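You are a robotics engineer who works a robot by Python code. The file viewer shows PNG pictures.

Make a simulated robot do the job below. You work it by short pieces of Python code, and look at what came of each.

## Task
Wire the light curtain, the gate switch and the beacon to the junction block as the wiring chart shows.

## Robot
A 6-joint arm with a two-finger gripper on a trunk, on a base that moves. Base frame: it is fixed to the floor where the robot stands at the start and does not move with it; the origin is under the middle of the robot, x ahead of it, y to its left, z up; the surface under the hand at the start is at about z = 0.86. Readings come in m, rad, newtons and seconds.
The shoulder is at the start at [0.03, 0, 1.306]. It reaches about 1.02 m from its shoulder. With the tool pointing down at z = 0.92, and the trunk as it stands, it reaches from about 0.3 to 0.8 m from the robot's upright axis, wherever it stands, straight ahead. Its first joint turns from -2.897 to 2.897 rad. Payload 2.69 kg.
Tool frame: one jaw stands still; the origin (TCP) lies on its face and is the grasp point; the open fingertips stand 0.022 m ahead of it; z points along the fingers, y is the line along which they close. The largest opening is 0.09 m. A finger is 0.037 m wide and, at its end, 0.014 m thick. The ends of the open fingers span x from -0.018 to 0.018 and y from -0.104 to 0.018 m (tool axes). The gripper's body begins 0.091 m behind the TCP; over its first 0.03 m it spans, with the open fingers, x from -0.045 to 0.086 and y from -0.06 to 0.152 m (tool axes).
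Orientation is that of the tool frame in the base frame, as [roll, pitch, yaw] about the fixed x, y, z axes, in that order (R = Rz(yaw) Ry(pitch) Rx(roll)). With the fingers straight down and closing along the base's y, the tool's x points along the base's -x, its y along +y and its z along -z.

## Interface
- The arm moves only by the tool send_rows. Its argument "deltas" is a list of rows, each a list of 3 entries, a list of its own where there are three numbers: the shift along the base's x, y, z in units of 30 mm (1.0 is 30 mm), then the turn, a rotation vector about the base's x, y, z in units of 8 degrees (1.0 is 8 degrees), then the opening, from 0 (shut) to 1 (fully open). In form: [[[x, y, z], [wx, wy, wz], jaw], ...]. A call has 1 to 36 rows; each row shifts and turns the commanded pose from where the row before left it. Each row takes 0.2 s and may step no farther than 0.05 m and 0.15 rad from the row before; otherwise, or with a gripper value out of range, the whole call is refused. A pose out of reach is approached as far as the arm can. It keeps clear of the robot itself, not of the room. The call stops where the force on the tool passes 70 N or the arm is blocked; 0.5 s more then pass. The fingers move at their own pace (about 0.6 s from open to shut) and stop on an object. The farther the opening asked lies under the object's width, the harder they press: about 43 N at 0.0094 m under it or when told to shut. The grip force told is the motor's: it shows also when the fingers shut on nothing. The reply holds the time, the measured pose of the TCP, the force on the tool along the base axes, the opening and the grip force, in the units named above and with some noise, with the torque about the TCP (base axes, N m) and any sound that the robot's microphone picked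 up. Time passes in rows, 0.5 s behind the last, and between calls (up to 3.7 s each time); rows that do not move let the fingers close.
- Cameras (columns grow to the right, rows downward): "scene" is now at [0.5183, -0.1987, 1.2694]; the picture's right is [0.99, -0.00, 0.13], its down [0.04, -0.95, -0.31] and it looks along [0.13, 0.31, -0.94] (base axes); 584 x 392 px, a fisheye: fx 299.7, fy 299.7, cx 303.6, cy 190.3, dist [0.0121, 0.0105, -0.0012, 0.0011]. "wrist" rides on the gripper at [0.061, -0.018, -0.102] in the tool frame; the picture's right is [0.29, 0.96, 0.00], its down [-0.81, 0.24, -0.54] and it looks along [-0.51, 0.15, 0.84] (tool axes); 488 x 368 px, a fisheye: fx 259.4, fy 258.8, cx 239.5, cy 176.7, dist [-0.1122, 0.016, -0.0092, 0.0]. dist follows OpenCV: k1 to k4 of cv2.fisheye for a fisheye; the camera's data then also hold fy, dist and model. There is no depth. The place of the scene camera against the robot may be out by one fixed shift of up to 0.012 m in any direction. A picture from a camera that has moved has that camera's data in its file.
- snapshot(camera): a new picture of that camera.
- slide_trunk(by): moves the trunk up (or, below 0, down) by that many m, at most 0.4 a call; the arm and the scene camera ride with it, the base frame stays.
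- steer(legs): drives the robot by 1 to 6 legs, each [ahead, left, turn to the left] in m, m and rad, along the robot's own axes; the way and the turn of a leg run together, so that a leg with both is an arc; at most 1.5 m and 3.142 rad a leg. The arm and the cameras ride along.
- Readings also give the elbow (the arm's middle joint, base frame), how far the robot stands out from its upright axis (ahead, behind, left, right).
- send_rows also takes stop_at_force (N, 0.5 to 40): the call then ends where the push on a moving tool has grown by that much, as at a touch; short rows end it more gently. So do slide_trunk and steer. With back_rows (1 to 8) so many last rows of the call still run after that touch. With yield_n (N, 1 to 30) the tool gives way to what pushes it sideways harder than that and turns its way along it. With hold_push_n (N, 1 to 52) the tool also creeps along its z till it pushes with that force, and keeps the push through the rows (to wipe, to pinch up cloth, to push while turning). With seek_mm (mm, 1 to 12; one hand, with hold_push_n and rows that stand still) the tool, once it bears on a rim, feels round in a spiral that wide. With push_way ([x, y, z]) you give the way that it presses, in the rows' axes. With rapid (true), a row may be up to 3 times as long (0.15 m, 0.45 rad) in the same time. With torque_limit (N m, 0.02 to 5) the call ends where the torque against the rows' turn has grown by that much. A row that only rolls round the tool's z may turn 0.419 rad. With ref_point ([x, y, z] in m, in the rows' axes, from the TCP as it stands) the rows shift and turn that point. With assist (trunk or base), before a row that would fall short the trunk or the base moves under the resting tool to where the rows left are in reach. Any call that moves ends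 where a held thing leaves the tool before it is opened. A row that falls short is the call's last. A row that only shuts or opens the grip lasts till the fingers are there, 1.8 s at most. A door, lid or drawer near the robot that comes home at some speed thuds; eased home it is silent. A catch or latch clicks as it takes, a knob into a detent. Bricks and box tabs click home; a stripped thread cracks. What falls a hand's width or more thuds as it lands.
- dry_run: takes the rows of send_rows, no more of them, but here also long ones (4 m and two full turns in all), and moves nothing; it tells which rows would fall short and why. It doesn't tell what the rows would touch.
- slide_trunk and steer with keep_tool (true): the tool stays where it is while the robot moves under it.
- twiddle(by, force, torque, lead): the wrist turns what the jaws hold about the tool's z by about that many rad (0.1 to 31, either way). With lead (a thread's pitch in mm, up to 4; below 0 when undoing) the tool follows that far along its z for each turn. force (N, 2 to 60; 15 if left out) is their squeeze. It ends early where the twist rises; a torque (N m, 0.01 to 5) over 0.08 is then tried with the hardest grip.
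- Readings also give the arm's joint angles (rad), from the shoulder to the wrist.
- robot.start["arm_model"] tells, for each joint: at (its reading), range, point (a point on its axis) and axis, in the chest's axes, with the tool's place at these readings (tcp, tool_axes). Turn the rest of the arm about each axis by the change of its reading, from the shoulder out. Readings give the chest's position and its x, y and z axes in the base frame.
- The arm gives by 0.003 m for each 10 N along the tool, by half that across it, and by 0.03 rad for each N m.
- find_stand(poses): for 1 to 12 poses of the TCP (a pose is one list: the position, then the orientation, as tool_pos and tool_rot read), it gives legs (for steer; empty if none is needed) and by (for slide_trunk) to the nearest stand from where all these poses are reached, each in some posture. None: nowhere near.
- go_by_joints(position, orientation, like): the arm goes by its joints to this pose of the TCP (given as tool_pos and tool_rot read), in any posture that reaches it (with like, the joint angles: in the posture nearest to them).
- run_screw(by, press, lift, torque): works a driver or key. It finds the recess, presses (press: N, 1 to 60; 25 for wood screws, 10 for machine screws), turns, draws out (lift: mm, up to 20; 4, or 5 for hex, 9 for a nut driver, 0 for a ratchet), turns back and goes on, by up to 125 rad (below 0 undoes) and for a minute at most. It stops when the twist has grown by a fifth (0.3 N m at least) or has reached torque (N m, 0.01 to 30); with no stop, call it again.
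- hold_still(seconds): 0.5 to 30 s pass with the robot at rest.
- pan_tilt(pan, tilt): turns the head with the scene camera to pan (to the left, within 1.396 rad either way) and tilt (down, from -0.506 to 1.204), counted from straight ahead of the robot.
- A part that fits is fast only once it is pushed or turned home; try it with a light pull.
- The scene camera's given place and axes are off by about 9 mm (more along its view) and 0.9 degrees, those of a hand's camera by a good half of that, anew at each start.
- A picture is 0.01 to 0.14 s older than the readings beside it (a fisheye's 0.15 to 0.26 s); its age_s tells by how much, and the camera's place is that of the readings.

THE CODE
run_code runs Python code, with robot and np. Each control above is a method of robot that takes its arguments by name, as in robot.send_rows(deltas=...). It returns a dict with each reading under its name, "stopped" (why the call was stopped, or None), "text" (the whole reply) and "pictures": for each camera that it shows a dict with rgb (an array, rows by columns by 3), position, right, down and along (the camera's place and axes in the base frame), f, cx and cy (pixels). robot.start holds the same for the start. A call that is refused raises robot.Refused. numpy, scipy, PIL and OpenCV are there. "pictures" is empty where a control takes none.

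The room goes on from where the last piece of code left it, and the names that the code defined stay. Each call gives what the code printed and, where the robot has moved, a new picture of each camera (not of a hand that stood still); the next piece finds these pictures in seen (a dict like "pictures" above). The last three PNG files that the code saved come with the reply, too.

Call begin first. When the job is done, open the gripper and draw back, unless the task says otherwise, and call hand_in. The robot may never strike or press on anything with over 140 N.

Request:
begin()

```text
The code runs in /workdir/runs/start0.
time: 0.0
tool_pos: [0.5042, -0.3472, 1.2063]
tool_rot: [3.14, -0.002, 3.14]
wrist_force: [0.5, 1.2, 0.2]
ft_torque: [0.0, 0.02, -0.01]
grip_width: 0.0899
finger_force: 0.1
joint angles: [0.634, 0.572, 0.0, 1.599, 0.0, 0.969, -0.634]
elbow: [0.2335, -0.1504, 1.6248]
trunk travel left (down, up): [-0.375, 0.165]
robot x, y, heading: [-0.0002, 0.0013, 0.001]
stands out: [0.566, 0.27, 0.27, 0.455]
chest position: [0.0029, -0.0023, 1.3063]
chest axes: [[1.0, 0.0, -0.0028], [0.0, 1.0, 0.0018], [0.0028, -0.0018, 1.0]]
head pan, tilt: [-0.134, -0.318]
at 0 s; pictures: scene, wrist
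```

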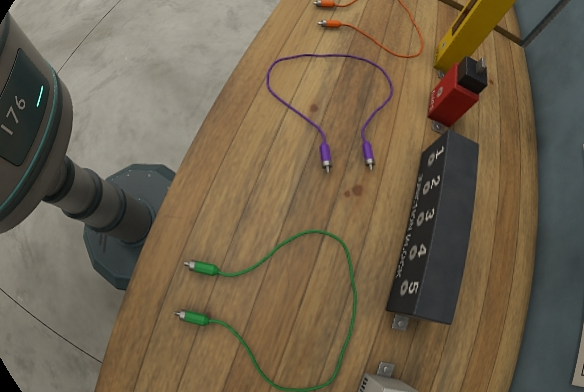

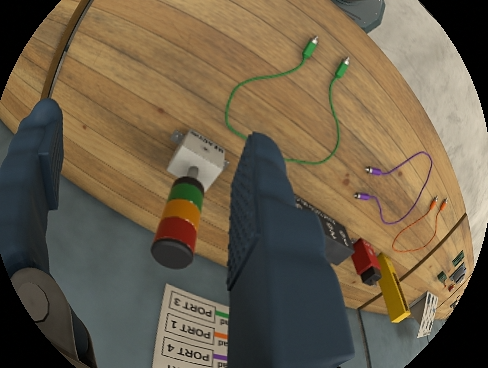

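```python
import numpy as np, cv2
from PIL import Image
s=robot.start
for k,v in s.items():
    if k!='pictures': print(k,':',v)
for c,p in s['pictures'].items():
    print(c,{k:v for k,v in p.items() if k!='rgb'})
    im=Image.fromarray(p['rgb']); im.resize((im.width*3,im.height*3),Image.LANCZOS).save(f'{c}0.png')
print([m for m in dir(robot) if not m.startswith('_')])
```

```text
stopped : None
text : time: 0.0
tool_pos: [0.5042, -0.3472, 1.2063]
tool_rot: [3.14, -0.002, 3.14]
wrist_force: [0.5, 1.2, 0.2]
ft_torque: [0.0, 0.02, -0.01]
grip_width: 0.0899
finger_force: 0.1
joint angles: [0.634, 0.572, 0.0, 1.599, 0.0, 0.969, -0.634]
elbow: [0.2335, -0.1504, 1.6248]
trunk travel left (down, up): [-0.375, 0.165]
robot x, y, heading: [-0.0002, 0.0013, 0.001]
stands out: [0.566, 0.27, 0.27, 0.455]
chest position: [0.0029, -0.0023, 1.3063]
chest axes: [[1.0, 0.0, -0.0028], [0.0, 1.0, 0.0018], [0.0028, -0.0018, 1.0]]
head pan, tilt: [-0.134, -0.318]
time : 0.0
tool_pos : [0.5042, -0.3472, 1.2063]
tool_rot : [3.14, -0.002, 3.14]
wrist_force : [0.5, 1.2, 0.2]
ft_torque : [0.0, 0.02, -0.01]
grip_width : 0.0899
finger_force : 0.1
joint angles : [0.634, 0.572, 0.0, 1.599, 0.0, 0.969, -0.634]
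elbow : [0.2335, -0.1504, 1.6248]
trunk travel left (down, up) : [-0.375, 0.165]
robot x, y, heading : [-0.0002, 0.0013, 0.001]
stands out : [0.566, 0.27, 0.27, 0.455]
chest position : [0.0029, -0.0023, 1.3063]
chest axes : [[1.0, 0.0, -0.0028], [0.0, 1.0, 0.0018], [0.0028, -0.0018, 1.0]]
head pan, tilt : [-0.134, -0.318]
arm_model : {'at': [0.63355, 0.57247, 0.0, 1.5982, 0.00035, 0.96901, -0.6339], 'range': [[-2.86234, 2.86234], [-1.46608, 2.05949], [0.0, 0.0], [0.03491, 2.56563], [-2.86234, 2.86234], [-2.00713, 2.00713], [-3.00197, 3.00197]], 'point': [[0.0268, 0.002, -0.1724], [0.0264, 0.0023, 0.0007], [0.0792, -0.0365, 0.1032], [0.2293, -0.1469, 0.3211], [0.3271, -0.2187, 0.2865], [0.4969, -0.3434, 0.1435], [0.4972, -0.3435, 0.0735]], 'axis': [[0.0028, -0.0018, -1.0], [0.592, 0.8059, 0.0002], [0.0, 0.0, 0.0], [0.592, 0.8059, 0.0002], [0.6668, -0.4897, -0.5618], [0.5922, 0.8058, 0.0006], [0.0046, -0.0027, -1.0]], 'slides': [False, False, False, False, False, False, False], 'tcp': [0.498, -0.344, -0.0945], 'tool_axes': [[-1.0, 0.0, -0.0046], [0.0, 1.0, -0.0027], [0.0046, -0.0027, -1.0]]}
scene {'position': array([ 0.5183, -0.1987,  1.2694]), 'right': array([ 9.911e-01, -1.000e-04,  1.331e-01]), 'down': array([ 0.0417, -0.9494, -0.3112]), 'along': array([ 0.1264,  0.314 , -0.941 ]), 'f': 299.7, 'cx': 303.6, 'cy': 190.3, 'fy': 299.7, 'dist': array([ 0.0121,  0.0105, -0.0012,  0.0011]), 'model': 'fisheye', 'age_s': 0.223}
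wrist {'position': array([ 0.4433, -0.3665,  1.3085]), 'right': array([-0.2886,  0.9574,  0.0024]), 'down': array([0.809 , 0.2425, 0.5355]), 'along': array([ 0.5121,  0.1565, -0.8445]), 'f': 259.4, 'cx': 239.5, 'cy': 176.7, 'fy': 258.8, 'dist': array([-0.1122,  0.016 , -0.0092,  0.    ]), 'model': 'fisheye', 'age_s': 0.195}
['Refused', 'start']
at 0 s; pictures: scene0.png, wrist0.png
```

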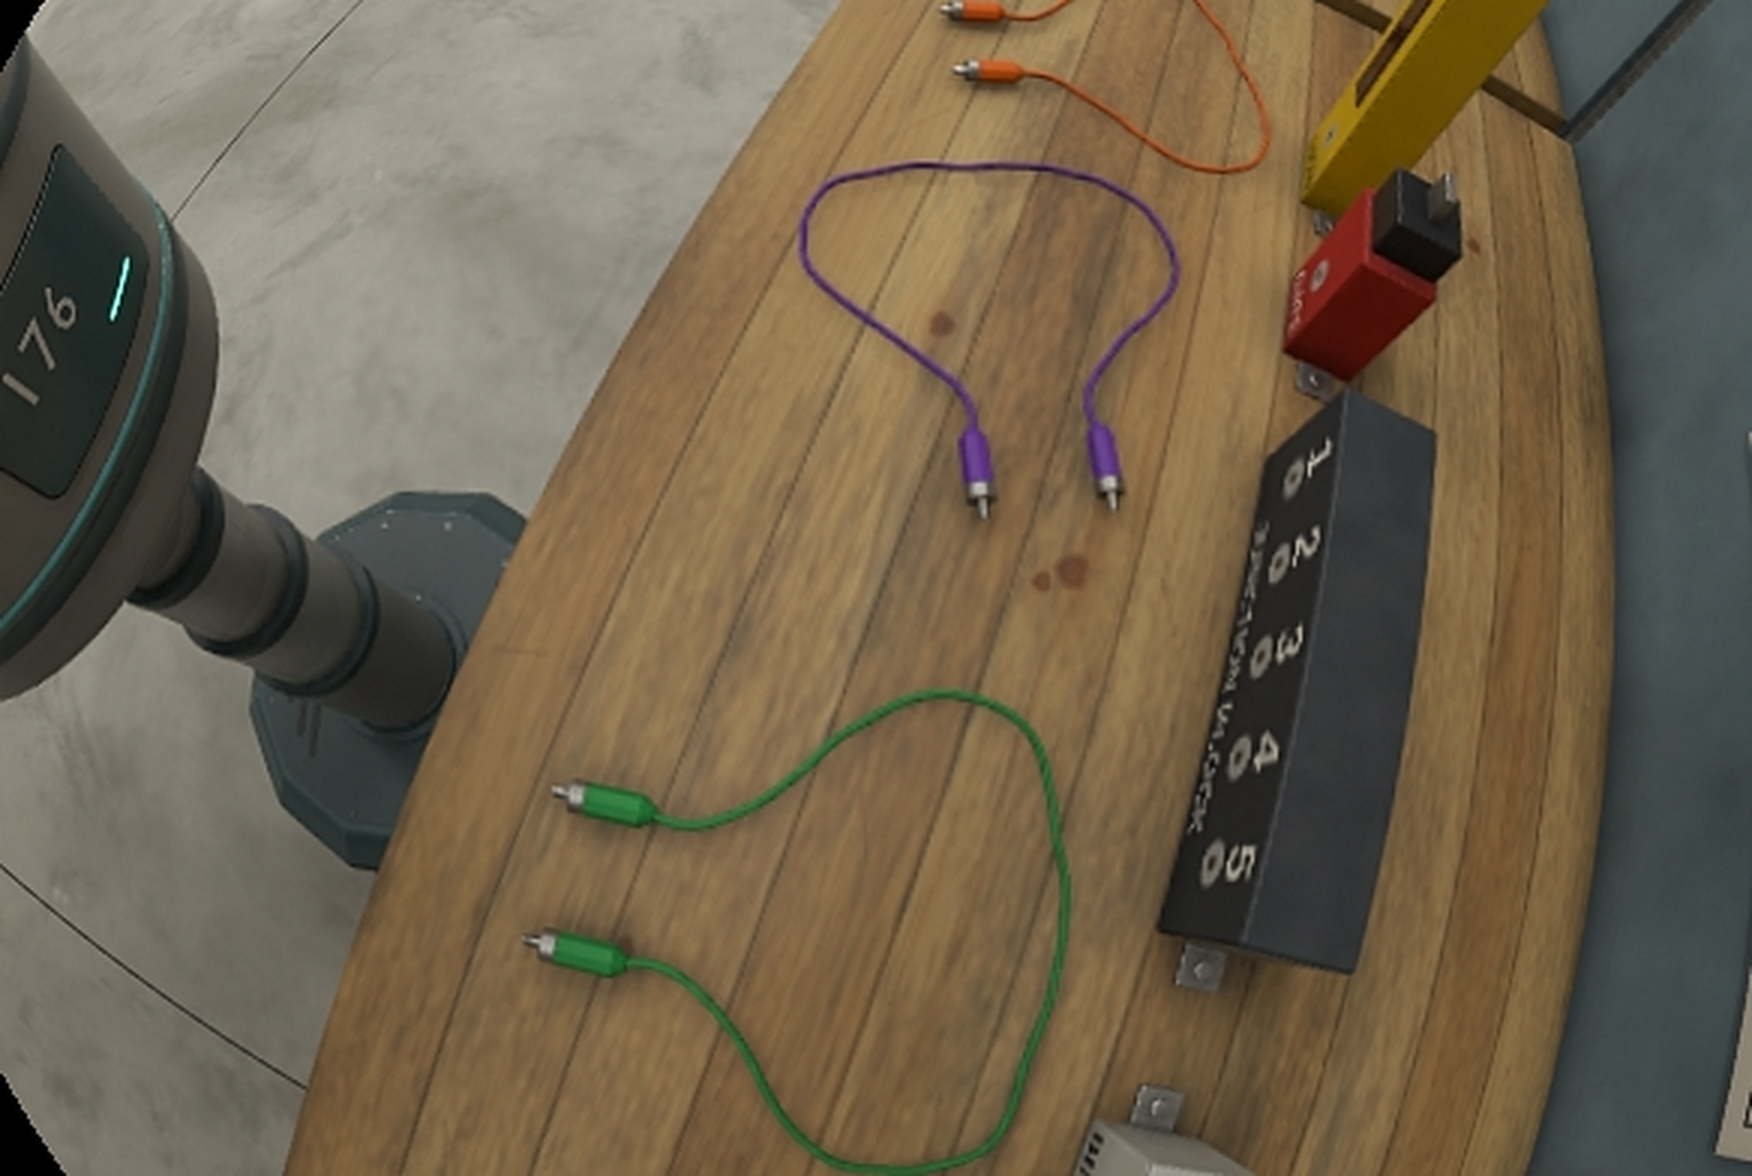

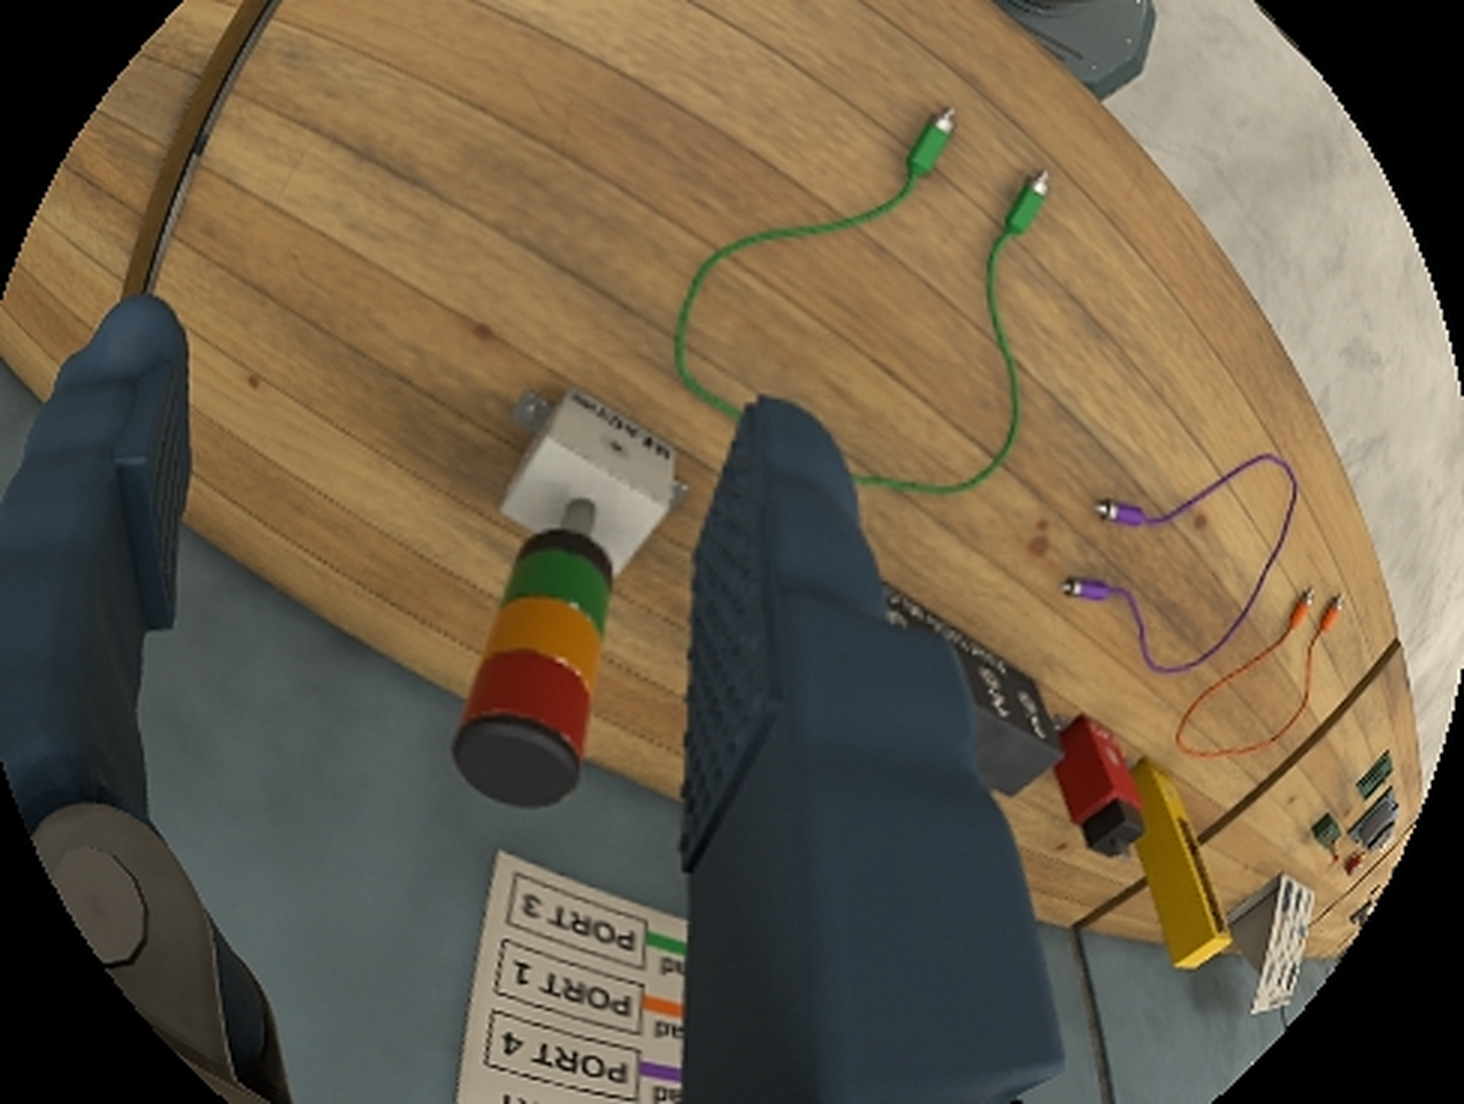

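```python
from scipy.spatial.transform import Rotation as Rot
import time as _t
def camR(p):
    M=np.array([p['right'],p['down'],p['along']]).T
    U,S,Vt=np.linalg.svd(M); return U@Vt
def unproj_c(p,uv):
    uv=np.atleast_2d(np.array(uv,float))
    x=(uv[:,0]-p['cx'])/p['f']; y=(uv[:,1]-p['cy'])/p['fy']
    td=np.hypot(x,y); k=p['dist']; t=td.copy()
    for _ in range(30):
        f=t*(1+k[0]*t**2+k[1]*t**4+k[2]*t**6+k[3]*t**8)-td
        df=1+3*k[0]*t**2+5*k[1]*t**4+7*k[2]*t**6+9*k[3]*t**8
        t=t-f/df
    sc=np.sin(t)/np.maximum(td,1e-9)
    return np.stack([x*sc,y*sc,np.cos(t)],1)
def ray(p,uv):
    return unproj_c(p,uv)@camR(p).T
def proj_c(p,Xc):
    Xc=np.atleast_2d(Xc); r=np.hypot(Xc[:,0],Xc[:,1]); t=np.arctan2(r,Xc[:,2]); k=p['dist']
    td=t*(1+k[0]*t**2+k[1]*t**4+k[2]*t**6+k[3]*t**8)
    s=td/np.maximum(r,1e-12)
    return np.stack([p['cx']+p['f']*s*Xc[:,0],p['cy']+p['fy']*s*Xc[:,1]],1)
def proj(p,X):
    X=np.atleast_2d(np.array(X,float)); return proj_c(p,(X-p['position'])@camR(p))
def onz(p,uv,z):
    d=ray(p,uv); t=(z-p['position'][2])/d[:,2]; return p['position']+d*t[:,None]
def onx(p,uv,x):
    d=ray(p,uv); t=(x-p['position'][0])/d[:,0]; return p['position']+d*t[:,None]
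def tri(obs):
    A=np.zeros((3,3)); b=np.zeros(3)
    for p,uv in obs:
        d=ray(p,uv)[0]; M=np.eye(3)-np.outer(d,d); A+=M; b+=M@p['position']
    X=np.linalg.solve(A,b)
    return X,[np.round(proj(p,X)[0]-np.array(uv),1) for p,uv in obs]
def big(p,name,k=3,box=None):
    im=Image.fromarray(p['rgb'])
    if box: im=im.crop(box)
    im.resize((int(im.width*k),int(im.height*k)),Image.LANCZOS).save(name)
def ortho(p,z,xr,yr,res=0.0005,name=None,grid=0.05):
    # top view: up = +x, left = +y
    xs=np.arange(xr[1],xr[0],-res); ys=np.arange(yr[1],yr[0],-res)
    X,Y=np.meshgrid(xs,ys,indexing='ij')
    uv=proj(p,np.stack([X.ravel(),Y.ravel(),np.full(X.size,z)],1)).astype(np.float32)
    im=cv2.remap(p['rgb'],uv[:,0].reshape(X.shape),uv[:,1].reshape(X.shape),cv2.INTER_CUBIC)
    im=np.ascontiguousarray(im)
    if grid:
        ov=im.copy()
        for x in np.arange(np.ceil(xr[0]/grid)*grid,xr[1],grid):
            r=int(round((xr[1]-x)/res)); cv2.line(ov,(0,r),(im.shape[1],r),(255,255,255),1); cv2.putText(im,f'{x:.2f}',(2,r-2),0,0.45,(0,255,255),1);cv2.putText(ov,f'{x:.2f}',(2,r-2),0,0.45,(0,255,255),1)
        for y in np.arange(np.ceil(yr[0]/grid)*grid,yr[1],grid):
            c=int(round((yr[1]-y)/res)); cv2.line(ov,(c,0),(c,im.shape[0]),(255,255,255),1); cv2.putText(im,f'{y:.2f}',(c+2,12),0,0.45,(0,255,255),1);cv2.putText(ov,f'{y:.2f}',(c+2,12),0,0.45,(0,255,255),1)
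        im=cv2.addWeighted(im,0.75,ov,0.25,0)
    if name: Image.fromarray(im).save(name)
    return im
np.set_printoptions(precision=4,suppress=True,linewidth=160)
S0=s['pictures']['scene']; W0=s['pictures']['wrist']
ortho(S0,0.865,(0.25,0.9),(-0.5,0.55),0.0008,'o_s.png')
ortho(W0,0.865,(0.25,0.9),(-0.7,0.55),0.0008,'o_w.png')
print(tri([(S0,(553/3,792/3)),(W0,(1046/3,172/3))]))
print(tri([(S0,(523/3,940/3)),(W0,(951/3,109/3))]))
print(tri([(S0,(984/3,517/3)),(W0,(1098/3,509/3))]))
print(tri([(S0,(1114/3,510/3)),(W0,(1063/3,587/3))]))
```

```text
(array([ 0.4104, -0.1743,  0.8757]), [array([-2.3, -1.3]), array([-1.3,  1. ])])
(array([ 0.3983, -0.2414,  0.8697]), [array([-2. , -1.1]), array([-1.2,  0.9])])
(array([ 0.5995, -0.0493,  0.9035]), [array([-0.8, -0.3]), array([-0.4,  0.4])])
(array([ 0.6615, -0.0446,  0.9081]), [array([0.2, 0.1]), array([ 0.1, -0.1])])
at 0 s; pictures: o_s.png, o_w.png
```

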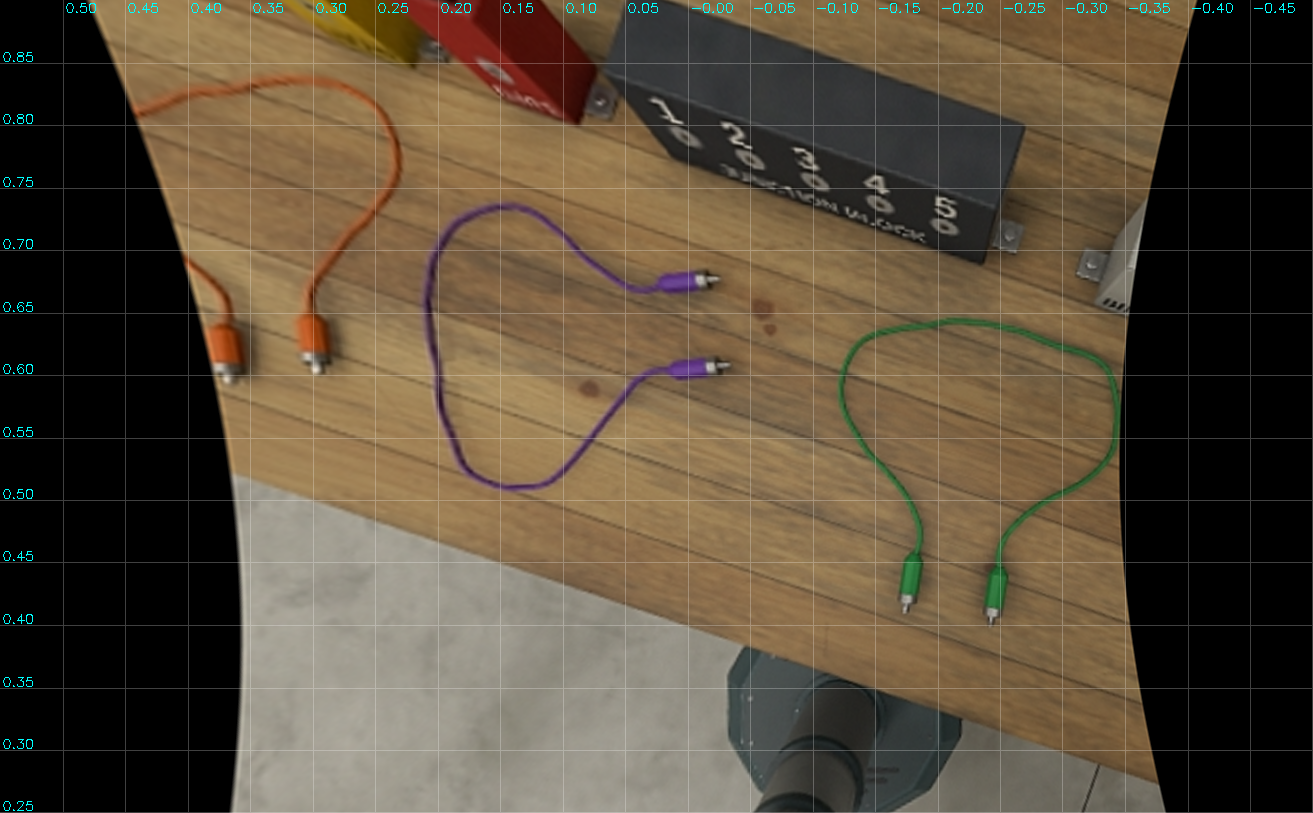

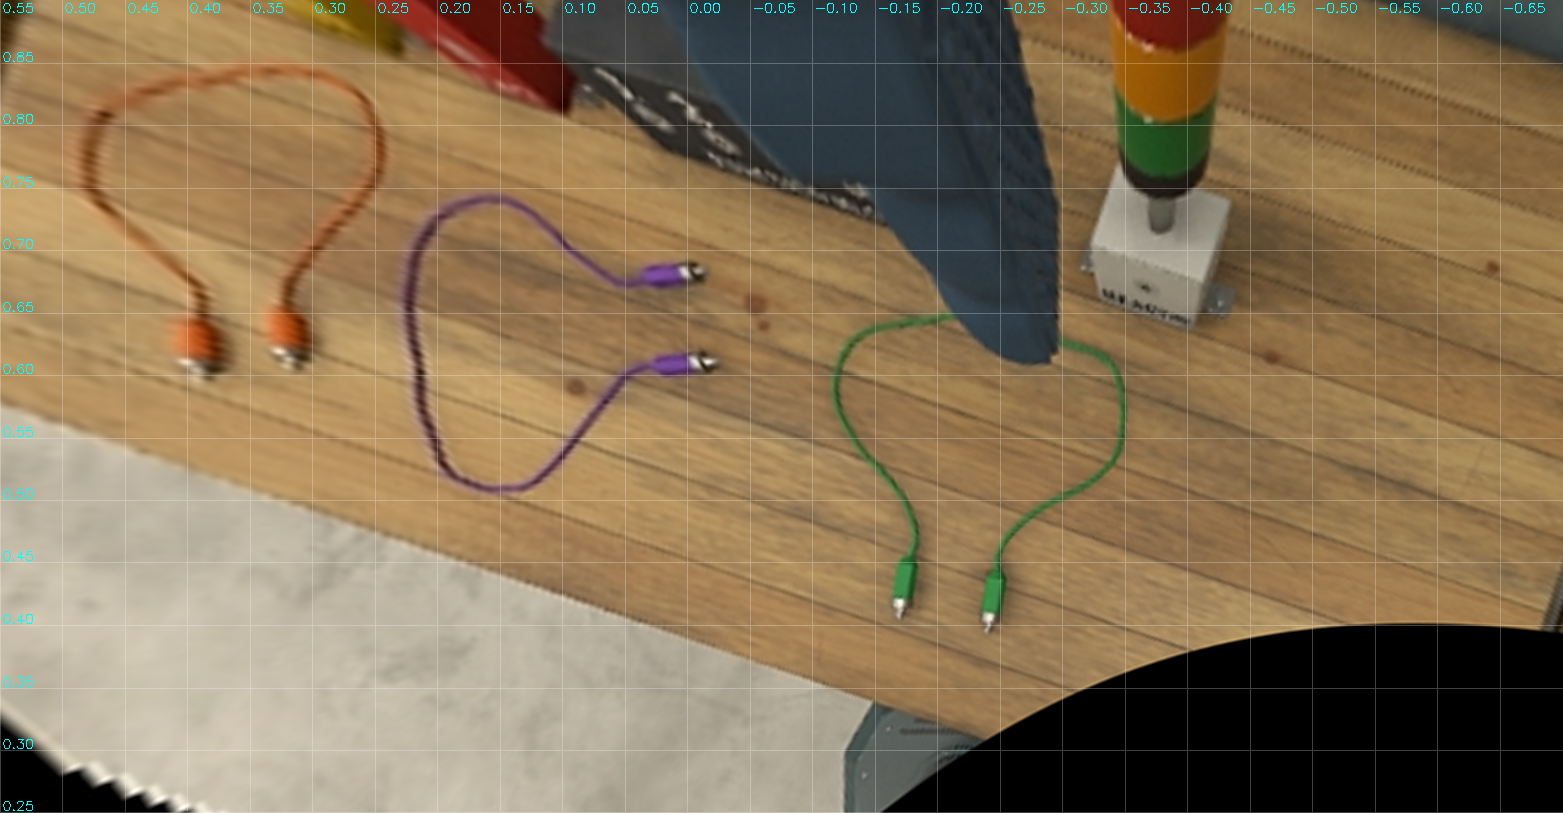

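```python
r=robot.pan_tilt(pan=-0.134,tilt=-0.45)
print(r['text'])
for c,p in r['pictures'].items(): print(c,{k:v for k,v in p.items() if k!='rgb'})
```

```text
time: 1.1
tool_pos: [0.5045, -0.3475, 1.2067]
tool_rot: [3.14, -0.002, 3.14]
wrist_force: [0.1, -1.6, -0.5]
ft_torque: [-0.02, 0.05, -0.04]
grip_width: 0.0899
finger_force: 0.1
joint angles: [0.634, 0.574, 0.0, 1.595, 0.0, 0.972, -0.634]
elbow: [0.2335, -0.1504, 1.6248]
trunk travel left (down, up): [-0.375, 0.165]
robot x, y, heading: [-0.0002, 0.0013, 0.001]
stands out: [0.567, 0.27, 0.27, 0.456]
chest position: [0.0029, -0.0023, 1.3063]
chest axes: [[1.0, 0.0, -0.0028], [0.0, 1.0, 0.0018], [0.0028, -0.0018, 1.0]]
head pan, tilt: [-0.134, -0.45]
at 1 s; pictures: scene, wrist
```

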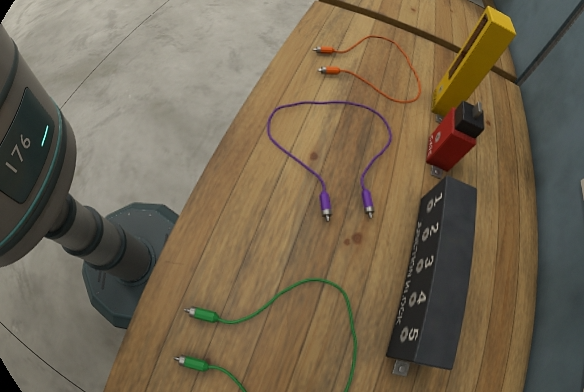

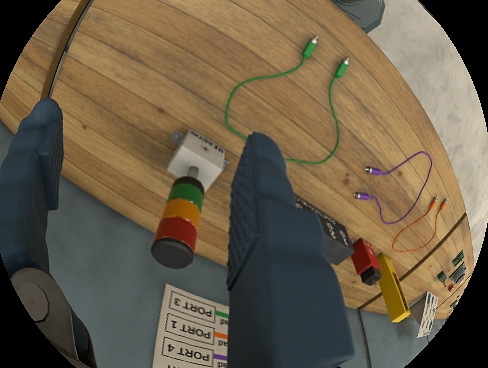

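```python
def info(p): return {k:v for k,v in p.items() if k in('position','right','down','along')}
print(info(seen['scene'])); S1=seen['scene']
r=robot.pan_tilt(pan=-0.9,tilt=-0.1)
p=robot.snapshot(camera='scene')['pictures']['scene']; print(info(p)); S2=p
big(p,'a.png')
```

```text
{'position': array([ 0.5175, -0.1862,  1.2787]), 'right': array([ 0.9912, -0.0002,  0.1321]), 'down': array([ 0.0576, -0.8993, -0.4336]), 'along': array([ 0.1189,  0.4374, -0.8914])}
{'position': array([ 0.5927, -0.2226,  1.3005]), 'right': array([ 0.6242, -0.0015,  0.7813]), 'down': array([ 0.077 , -0.995 , -0.0635]), 'along': array([ 0.7775,  0.0998, -0.6209])}
at 3 s; pictures: scene, wrist, a.png
```

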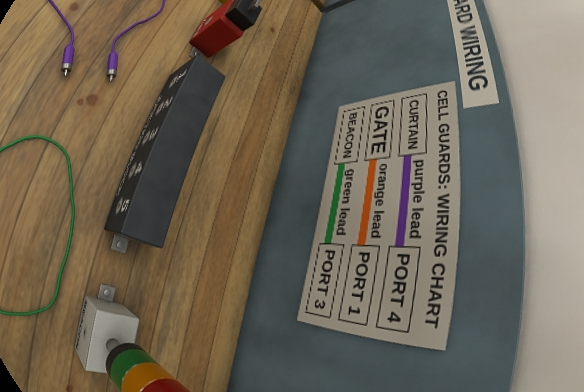

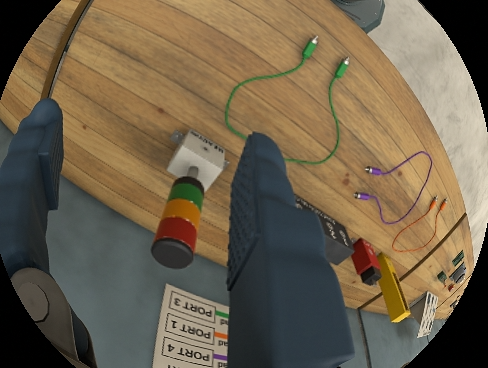

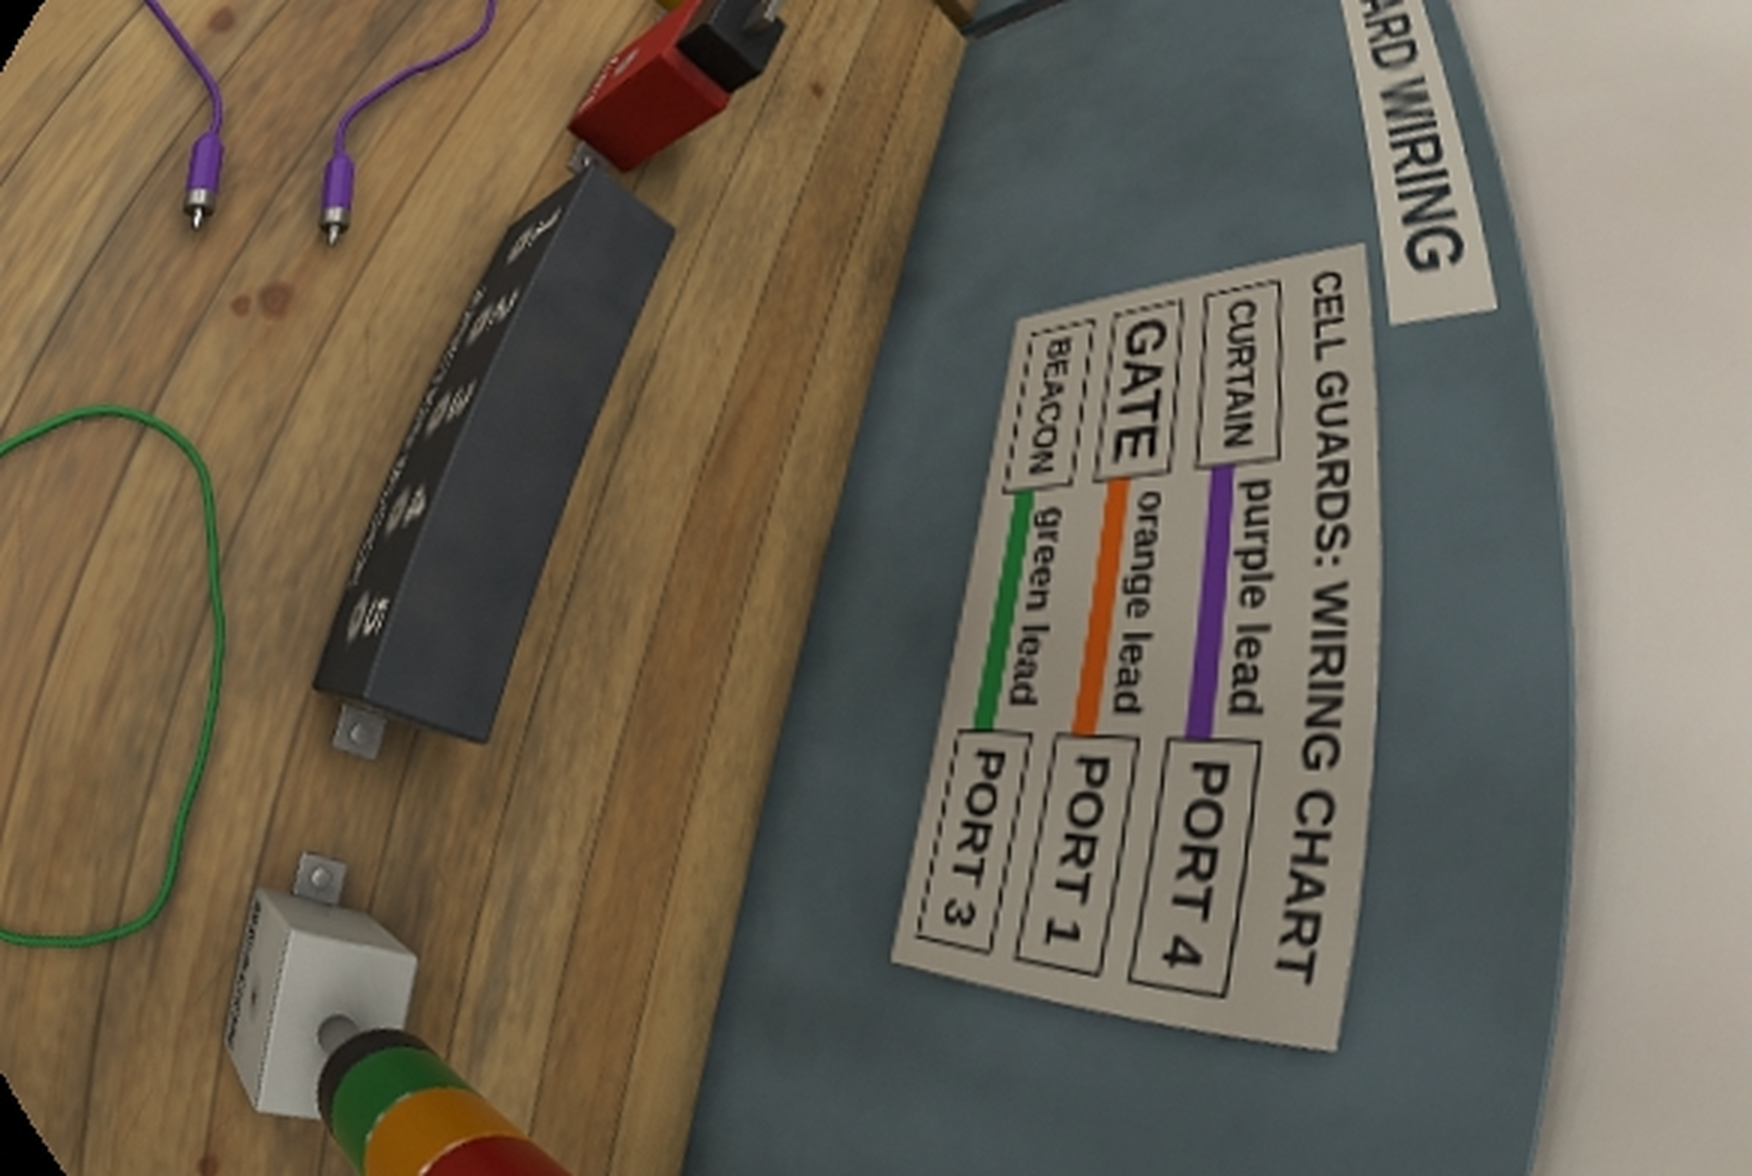

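```python
r=robot.pan_tilt(pan=-0.7,tilt=-0.5)
p=robot.snapshot(camera='scene')['pictures']['scene']; print(info(p)); S3=p
big(p,'a.png',2)
r=robot.pan_tilt(pan=0.0,tilt=0.9)
p=robot.snapshot(camera='scene')['pictures']['scene']; print(info(p)); S4=p
big(p,'b.png',2)
r=robot.pan_tilt(pan=0.8,tilt=0.0)
p=robot.snapshot(camera='scene')['pictures']['scene']; print(info(p)); S5=p
big(p,'c.png',2)
```

```text
{'position': array([ 0.5624, -0.1818,  1.3023]), 'right': array([ 0.7657, -0.0011,  0.6432]), 'down': array([ 0.308 , -0.8773, -0.3681]), 'along': array([ 0.5647,  0.48  , -0.6714])}
{'position': array([ 0.5052, -0.3333,  1.2793]), 'right': array([ 1.    ,  0.    , -0.0011]), 'down': array([ 0.0009, -0.6215,  0.7834]), 'along': array([-0.0007, -0.7834, -0.6215])}
{'position': array([ 0.4229, -0.2339,  1.2903]), 'right': array([ 0.6963,  0.0013, -0.7178]), 'down': array([ 0.0007, -1.    , -0.0012]), 'along': array([-0.7178,  0.0003, -0.6963])}
at 7 s; pictures: scene, wrist, a.png, b.png, c.png
```

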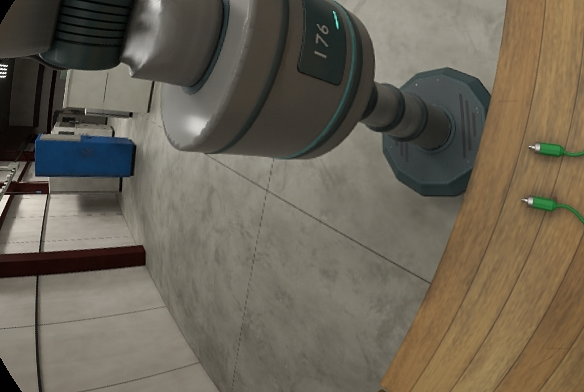

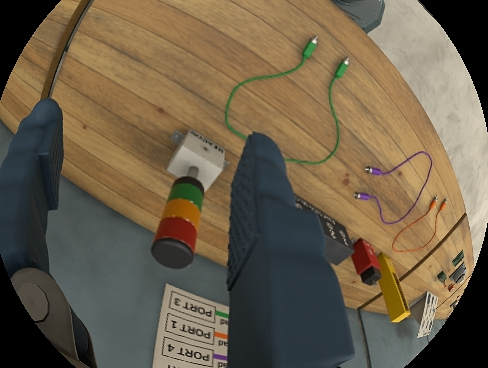

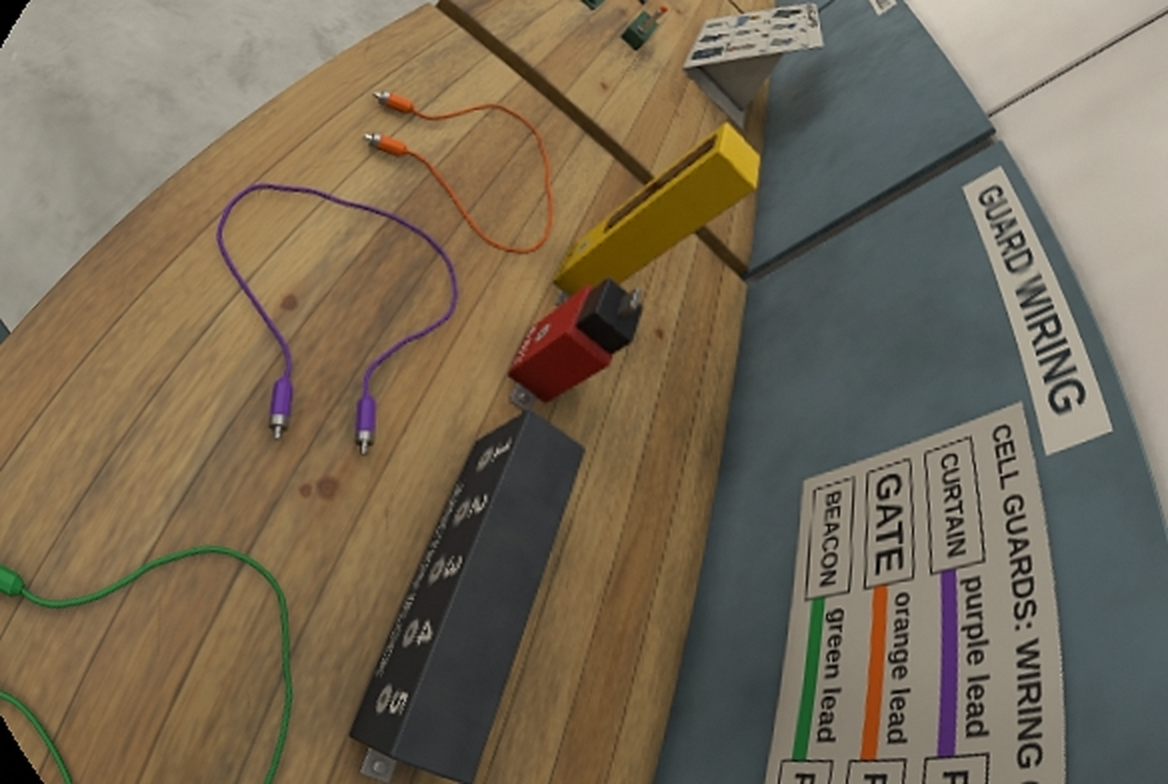

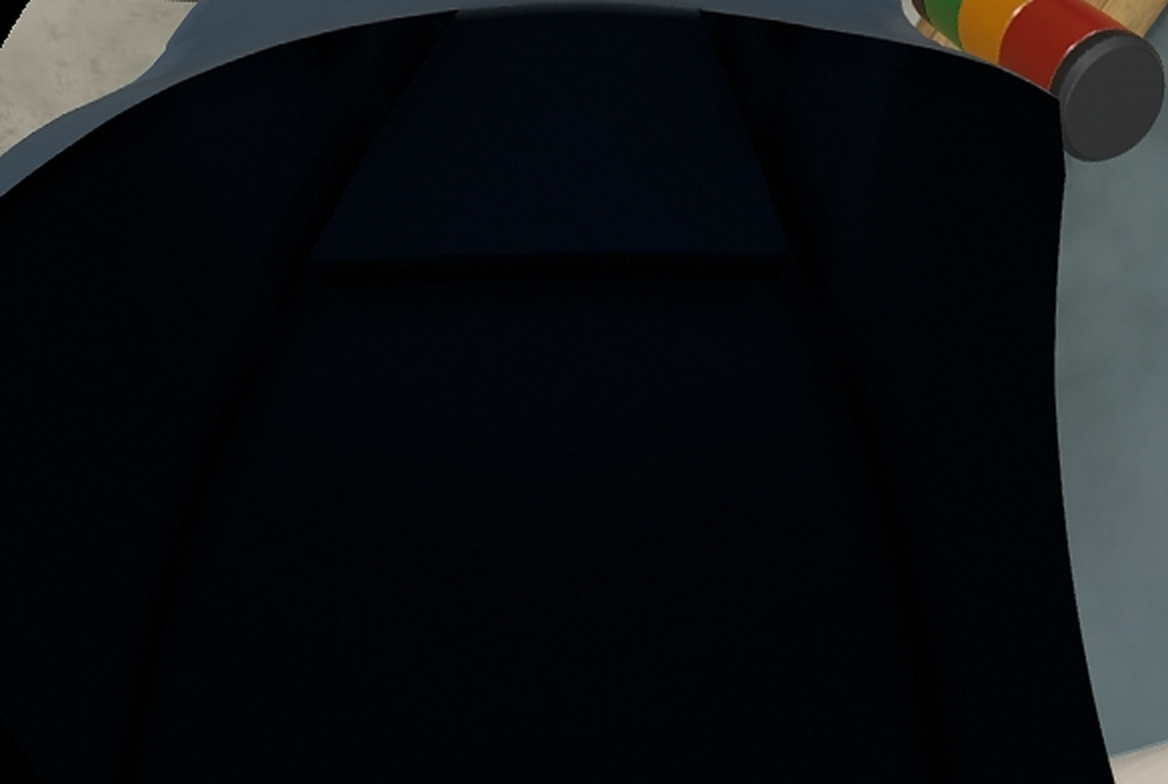

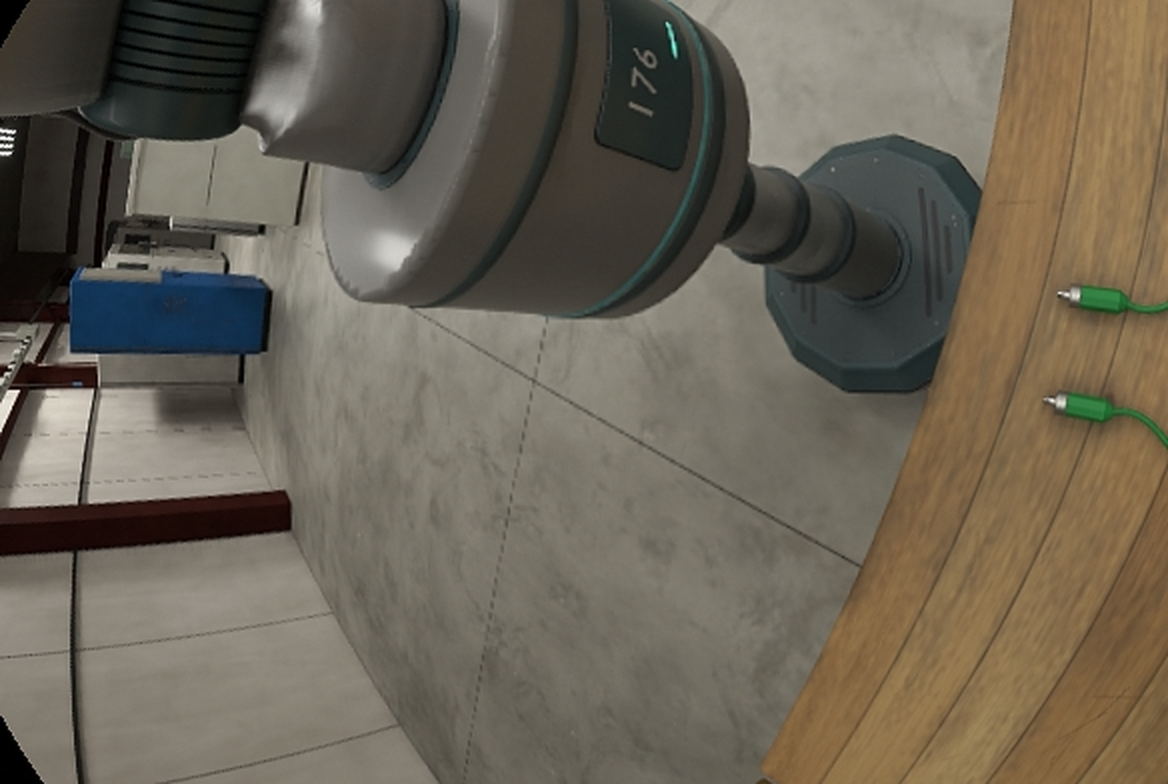

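```python
print(r['text'])
r=robot.pan_tilt(pan=-0.134,tilt=-0.318)
print(info(robot.snapshot(camera='scene')['pictures']['scene']))
r=robot.send_rows(deltas=[[[0,-0.5,0],[0,0,0],1.0]]*4,stop_at_force=10)
print(r['text'])
for c,p in r['pictures'].items(): print(c,info(p))
```

```text
time: 7.4
tool_pos: [0.5045, -0.3475, 1.2068]
tool_rot: [3.14, -0.002, 3.14]
wrist_force: [-0.5, 0.4, 0.0]
ft_torque: [-0.01, -0.01, -0.02]
grip_width: 0.0899
finger_force: 0.1
joint angles: [0.634, 0.574, 0.0, 1.595, 0.0, 0.972, -0.634]
elbow: [0.2335, -0.1504, 1.6248]
trunk travel left (down, up): [-0.375, 0.165]
robot x, y, heading: [-0.0002, 0.0013, 0.001]
stands out: [0.567, 0.27, 0.27, 0.456]
chest position: [0.0029, -0.0023, 1.3063]
chest axes: [[1.0, 0.0, -0.0028], [0.0, 1.0, 0.0018], [0.0028, -0.0018, 1.0]]
head pan, tilt: [0.799, 0.002]
{'position': array([ 0.5186, -0.1993,  1.2698]), 'right': array([ 0.9914, -0.0003,  0.1309]), 'down': array([ 0.0406, -0.95  , -0.3097]), 'along': array([ 0.1244,  0.3123, -0.9418])}
time: 12.7
tool_pos: [0.5031, -0.4084, 1.2077]
tool_rot: [3.14, -0.002, 3.14]
wrist_force: [-0.2, 0.3, 0.5]
ft_torque: [0.0, -0.02, 0.0]
grip_width: 0.0899
finger_force: 0.0
joint angles: [0.712, 0.654, 0.0, 1.449, 0.0, 1.038, -0.712]
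elbow: [0.2388, -0.1815, 1.6004]
joints allow a turn about the tool's z of: [3.665, -2.269]
trunk travel left (down, up): [-0.375, 0.165]
robot x, y, heading: [-0.0002, 0.0013, 0.001]
stands out: [0.565, 0.27, 0.27, 0.515]
chest position: [0.003, -0.0027, 1.3063]
chest axes: [[1.0, 0.0, -0.0028], [0.0, 1.0, 0.0021], [0.0028, -0.0021, 1.0]]
head pan, tilt: [-0.133, -0.316]
at 13 s; pictures: scene, wrist
```

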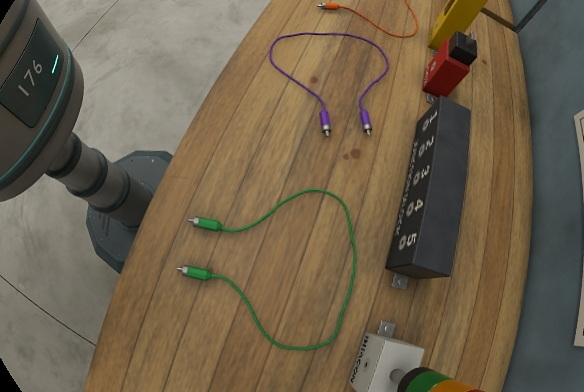

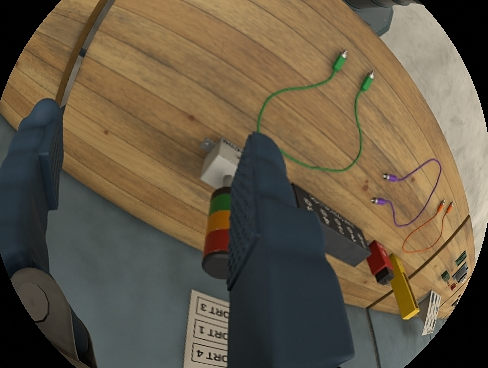

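```python
for c,p in seen.items(): print(c,info(p))
print(r.keys())
def RR(r): return Rot.from_euler('xyz',r['tool_rot']).as_matrix()
for nm,p,rr in [('S0',S0,s),('S1',S1,s),('S2',S2,s),('S3',S3,s),('S4',S4,s),('S5',S5,s),('now',seen['scene'],r)]:
    R=RR(rr); print(nm,R.T@(p['position']-rr['tool_pos']), R.T@p['along'])
r2=robot.snapshot(camera='wrist'); print(r2.keys()); print(r2['text'])
```

```text
scene {'position': array([ 0.5173, -0.2588,  1.2707]), 'right': array([ 0.9913, -0.0002,  0.1312]), 'down': array([ 0.0408, -0.95  , -0.3095]), 'along': array([ 0.1248,  0.3121, -0.9418])}
wrist {'position': array([ 0.4439, -0.4266,  1.3104]), 'right': array([-0.2881,  0.9576,  0.0024]), 'down': array([0.809 , 0.242 , 0.5355]), 'along': array([ 0.5123,  0.1562, -0.8445])}
dict_keys(['stopped', 'text', 'time', 'tool_pos', 'tool_rot', 'wrist_force', 'ft_torque', 'grip_width', 'finger_force', 'joint angles', 'elbow', "joints allow a turn about the tool's z of", 'trunk travel left (down, up)', 'robot x, y, heading', 'stands out', 'chest position', 'chest axes', 'head pan, tilt', 'pictures'])
S0 [-0.0137  0.1486 -0.0629] [-0.1278  0.3127  0.9412]
S1 [-0.0129  0.1611 -0.0722] [-0.12    0.4362  0.8919]
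S2 [-0.0881  0.1249 -0.0942] [-0.7786  0.1001  0.6195]
S3 [-0.0577  0.1656 -0.0959] [-0.5653  0.4798  0.671 ]
S4 [-0.0008  0.014  -0.073 ] [-0.0018 -0.7844  0.6202]
S5 [ 0.0816  0.1133 -0.0837] [ 0.7164 -0.002   0.6977]
now [-0.0138  0.1497 -0.0628] [-0.1262  0.3108  0.942 ]
dict_keys(['stopped', 'text', 'taken', 'pictures'])
taken
at 13 s; pictures: none, as the robot has not moved
```

```python
for i in range(6):
    h=robot.hold_still(seconds=0.5)
    w=robot.snapshot(camera='wrist')['pictures']['wrist']; sc=robot.snapshot(camera='scene')['pictures']['scene']
    print(h['tool_pos'],h['tool_rot'],h['wrist_force'],w['position'],w['along'],sc['position'],sc['along'])
```

```text
[0.503, -0.4081, 1.2077] [3.14, -0.002, 3.14] [-0.1, 0.0, 1.2] [ 0.4437 -0.4264  1.3104] [ 0.5122  0.1564 -0.8446] [ 0.5172 -0.2586  1.2707] [ 0.1246  0.3123 -0.9418]
[0.503, -0.4081, 1.2077] [3.14, -0.002, 3.14] [0.8, 0.5, -0.1] [ 0.4437 -0.4264  1.3103] [ 0.5121  0.1565 -0.8446] [ 0.5172 -0.2586  1.2706] [ 0.1245  0.3124 -0.9418]
[0.5029, -0.4081, 1.2077] [3.14, -0.002, 3.14] [-0.7, 0.1, -0.2] [ 0.4437 -0.4264  1.3103] [ 0.5121  0.1565 -0.8446] [ 0.5172 -0.2586  1.2706] [ 0.1245  0.3124 -0.9418]
[0.5029, -0.4081, 1.2077] [3.14, -0.002, 3.14] [-0.2, 0.5, 0.6] [ 0.4437 -0.4264  1.3103] [ 0.5121  0.1564 -0.8446] [ 0.5172 -0.2586  1.2706] [ 0.1245  0.3123 -0.9418]
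[0.5029, -0.4081, 1.2077] [3.14, -0.002, 3.14] [0.7, 0.4, -0.2] [ 0.4437 -0.4264  1.3103] [ 0.5121  0.1565 -0.8446] [ 0.5172 -0.2586  1.2706] [ 0.1245  0.3124 -0.9418]
[0.5029, -0.4081, 1.2077] [3.14, -0.002, 3.14] [0.4, 0.1, 0.0] [ 0.4437 -0.4264  1.3103] [ 0.5121  0.1564 -0.8446] [ 0.5172 -0.2586  1.2706] [ 0.1245  0.3123 -0.9418]
at 16 s; pictures: scene, wrist
```

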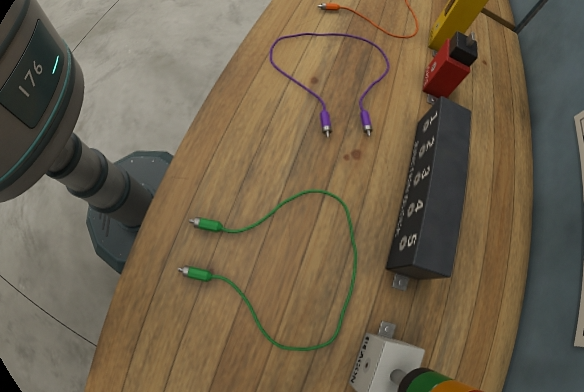

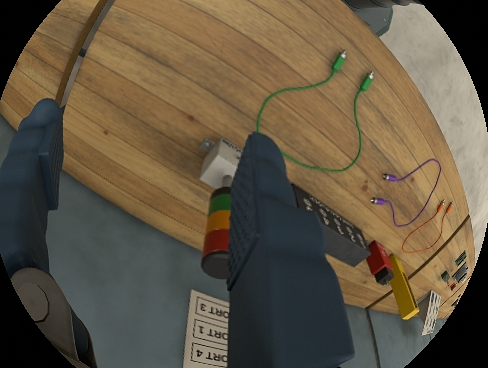

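```python
W1=seen['wrist']; S6=seen['scene']
print('curtain top corner',tri([(S3,(726/2,124/2)),(S1,(491,6))]))
print('curtain base corner',tri([(S3,(556/2,279/2)),(S1,(432,111)),(S0,(1302/3,202/3))]))
print('gate base corner',tri([(S3,(509/2,373/2)),(S2,(569/3,128/3)),(S0,(1284/3,350/3))]))
print('gate top',tri([(S3,(640/2,293/2)),(S0,(1452/3,178/3))]))
print('block top front R',tri([(S3,(395/2,757/2)),(S2,(364/3,706/3)),(S0,(1241/3,946/3))]))
print('block bottom front R',tri([(S3,(351/2,735/2)),(S2,(315/3,686/3)),(S0,(1159/3,930/3))]))
print('block top front L',tri([(S3,(527/2,411/2)),(S2,(595/3,162/3)),(S0,(1347/3,388/3))]))
print('beacon top',tri([(W0,(515/3,765/3)),(S4,(1112/2,98/2))]))
print('chart corner',tri([(W0,(498/3,852/3)),(S2,(891/3,961/3))]))
```

```text
curtain top corner (array([0.8501, 0.2503, 1.1226]), [array([-0.2,  0.9]), array([-0.2, -1. ])])
curtain base corner (array([0.8949, 0.2821, 0.8074]), [array([-0.1,  2. ]), array([-0.4, -0.8]), array([-0.1, -1.2])])
gate base corner (array([0.8359, 0.1249, 0.8156]), [array([-0. ,  1.1]), array([ 0.3, -0.3]), array([-0.4, -0.8])])
gate top (array([0.8746, 0.1547, 0.9792]), [array([0.1, 0.9]), array([-0.4, -0.9])])
block top front R (array([ 0.717 , -0.2445,  0.8963]), [array([-1.3,  1.5]), array([ 1.4, -1.7]), array([-0.2,  0.1])])
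block bottom front R (array([ 0.7143, -0.2409,  0.8072]), [array([-0.1,  1.1]), array([ 0.4, -0.6]), array([-0.3, -0.5])])
block top front L (array([0.7992, 0.0322, 0.921 ]), [array([1.3, 0.3]), array([-1.4,  0.8]), array([-0.2, -1. ])])
beacon top (array([ 0.6387, -0.3736,  1.1539]), [array([ 1. , -1.2]), array([1.7, 2.5])])
chart corner (array([ 0.9528, -0.3852,  1.0001]), [array([ 0.3, -0.3]), array([0.6, 0.3])])
at 16 s; pictures: none, as the robot has not moved
```

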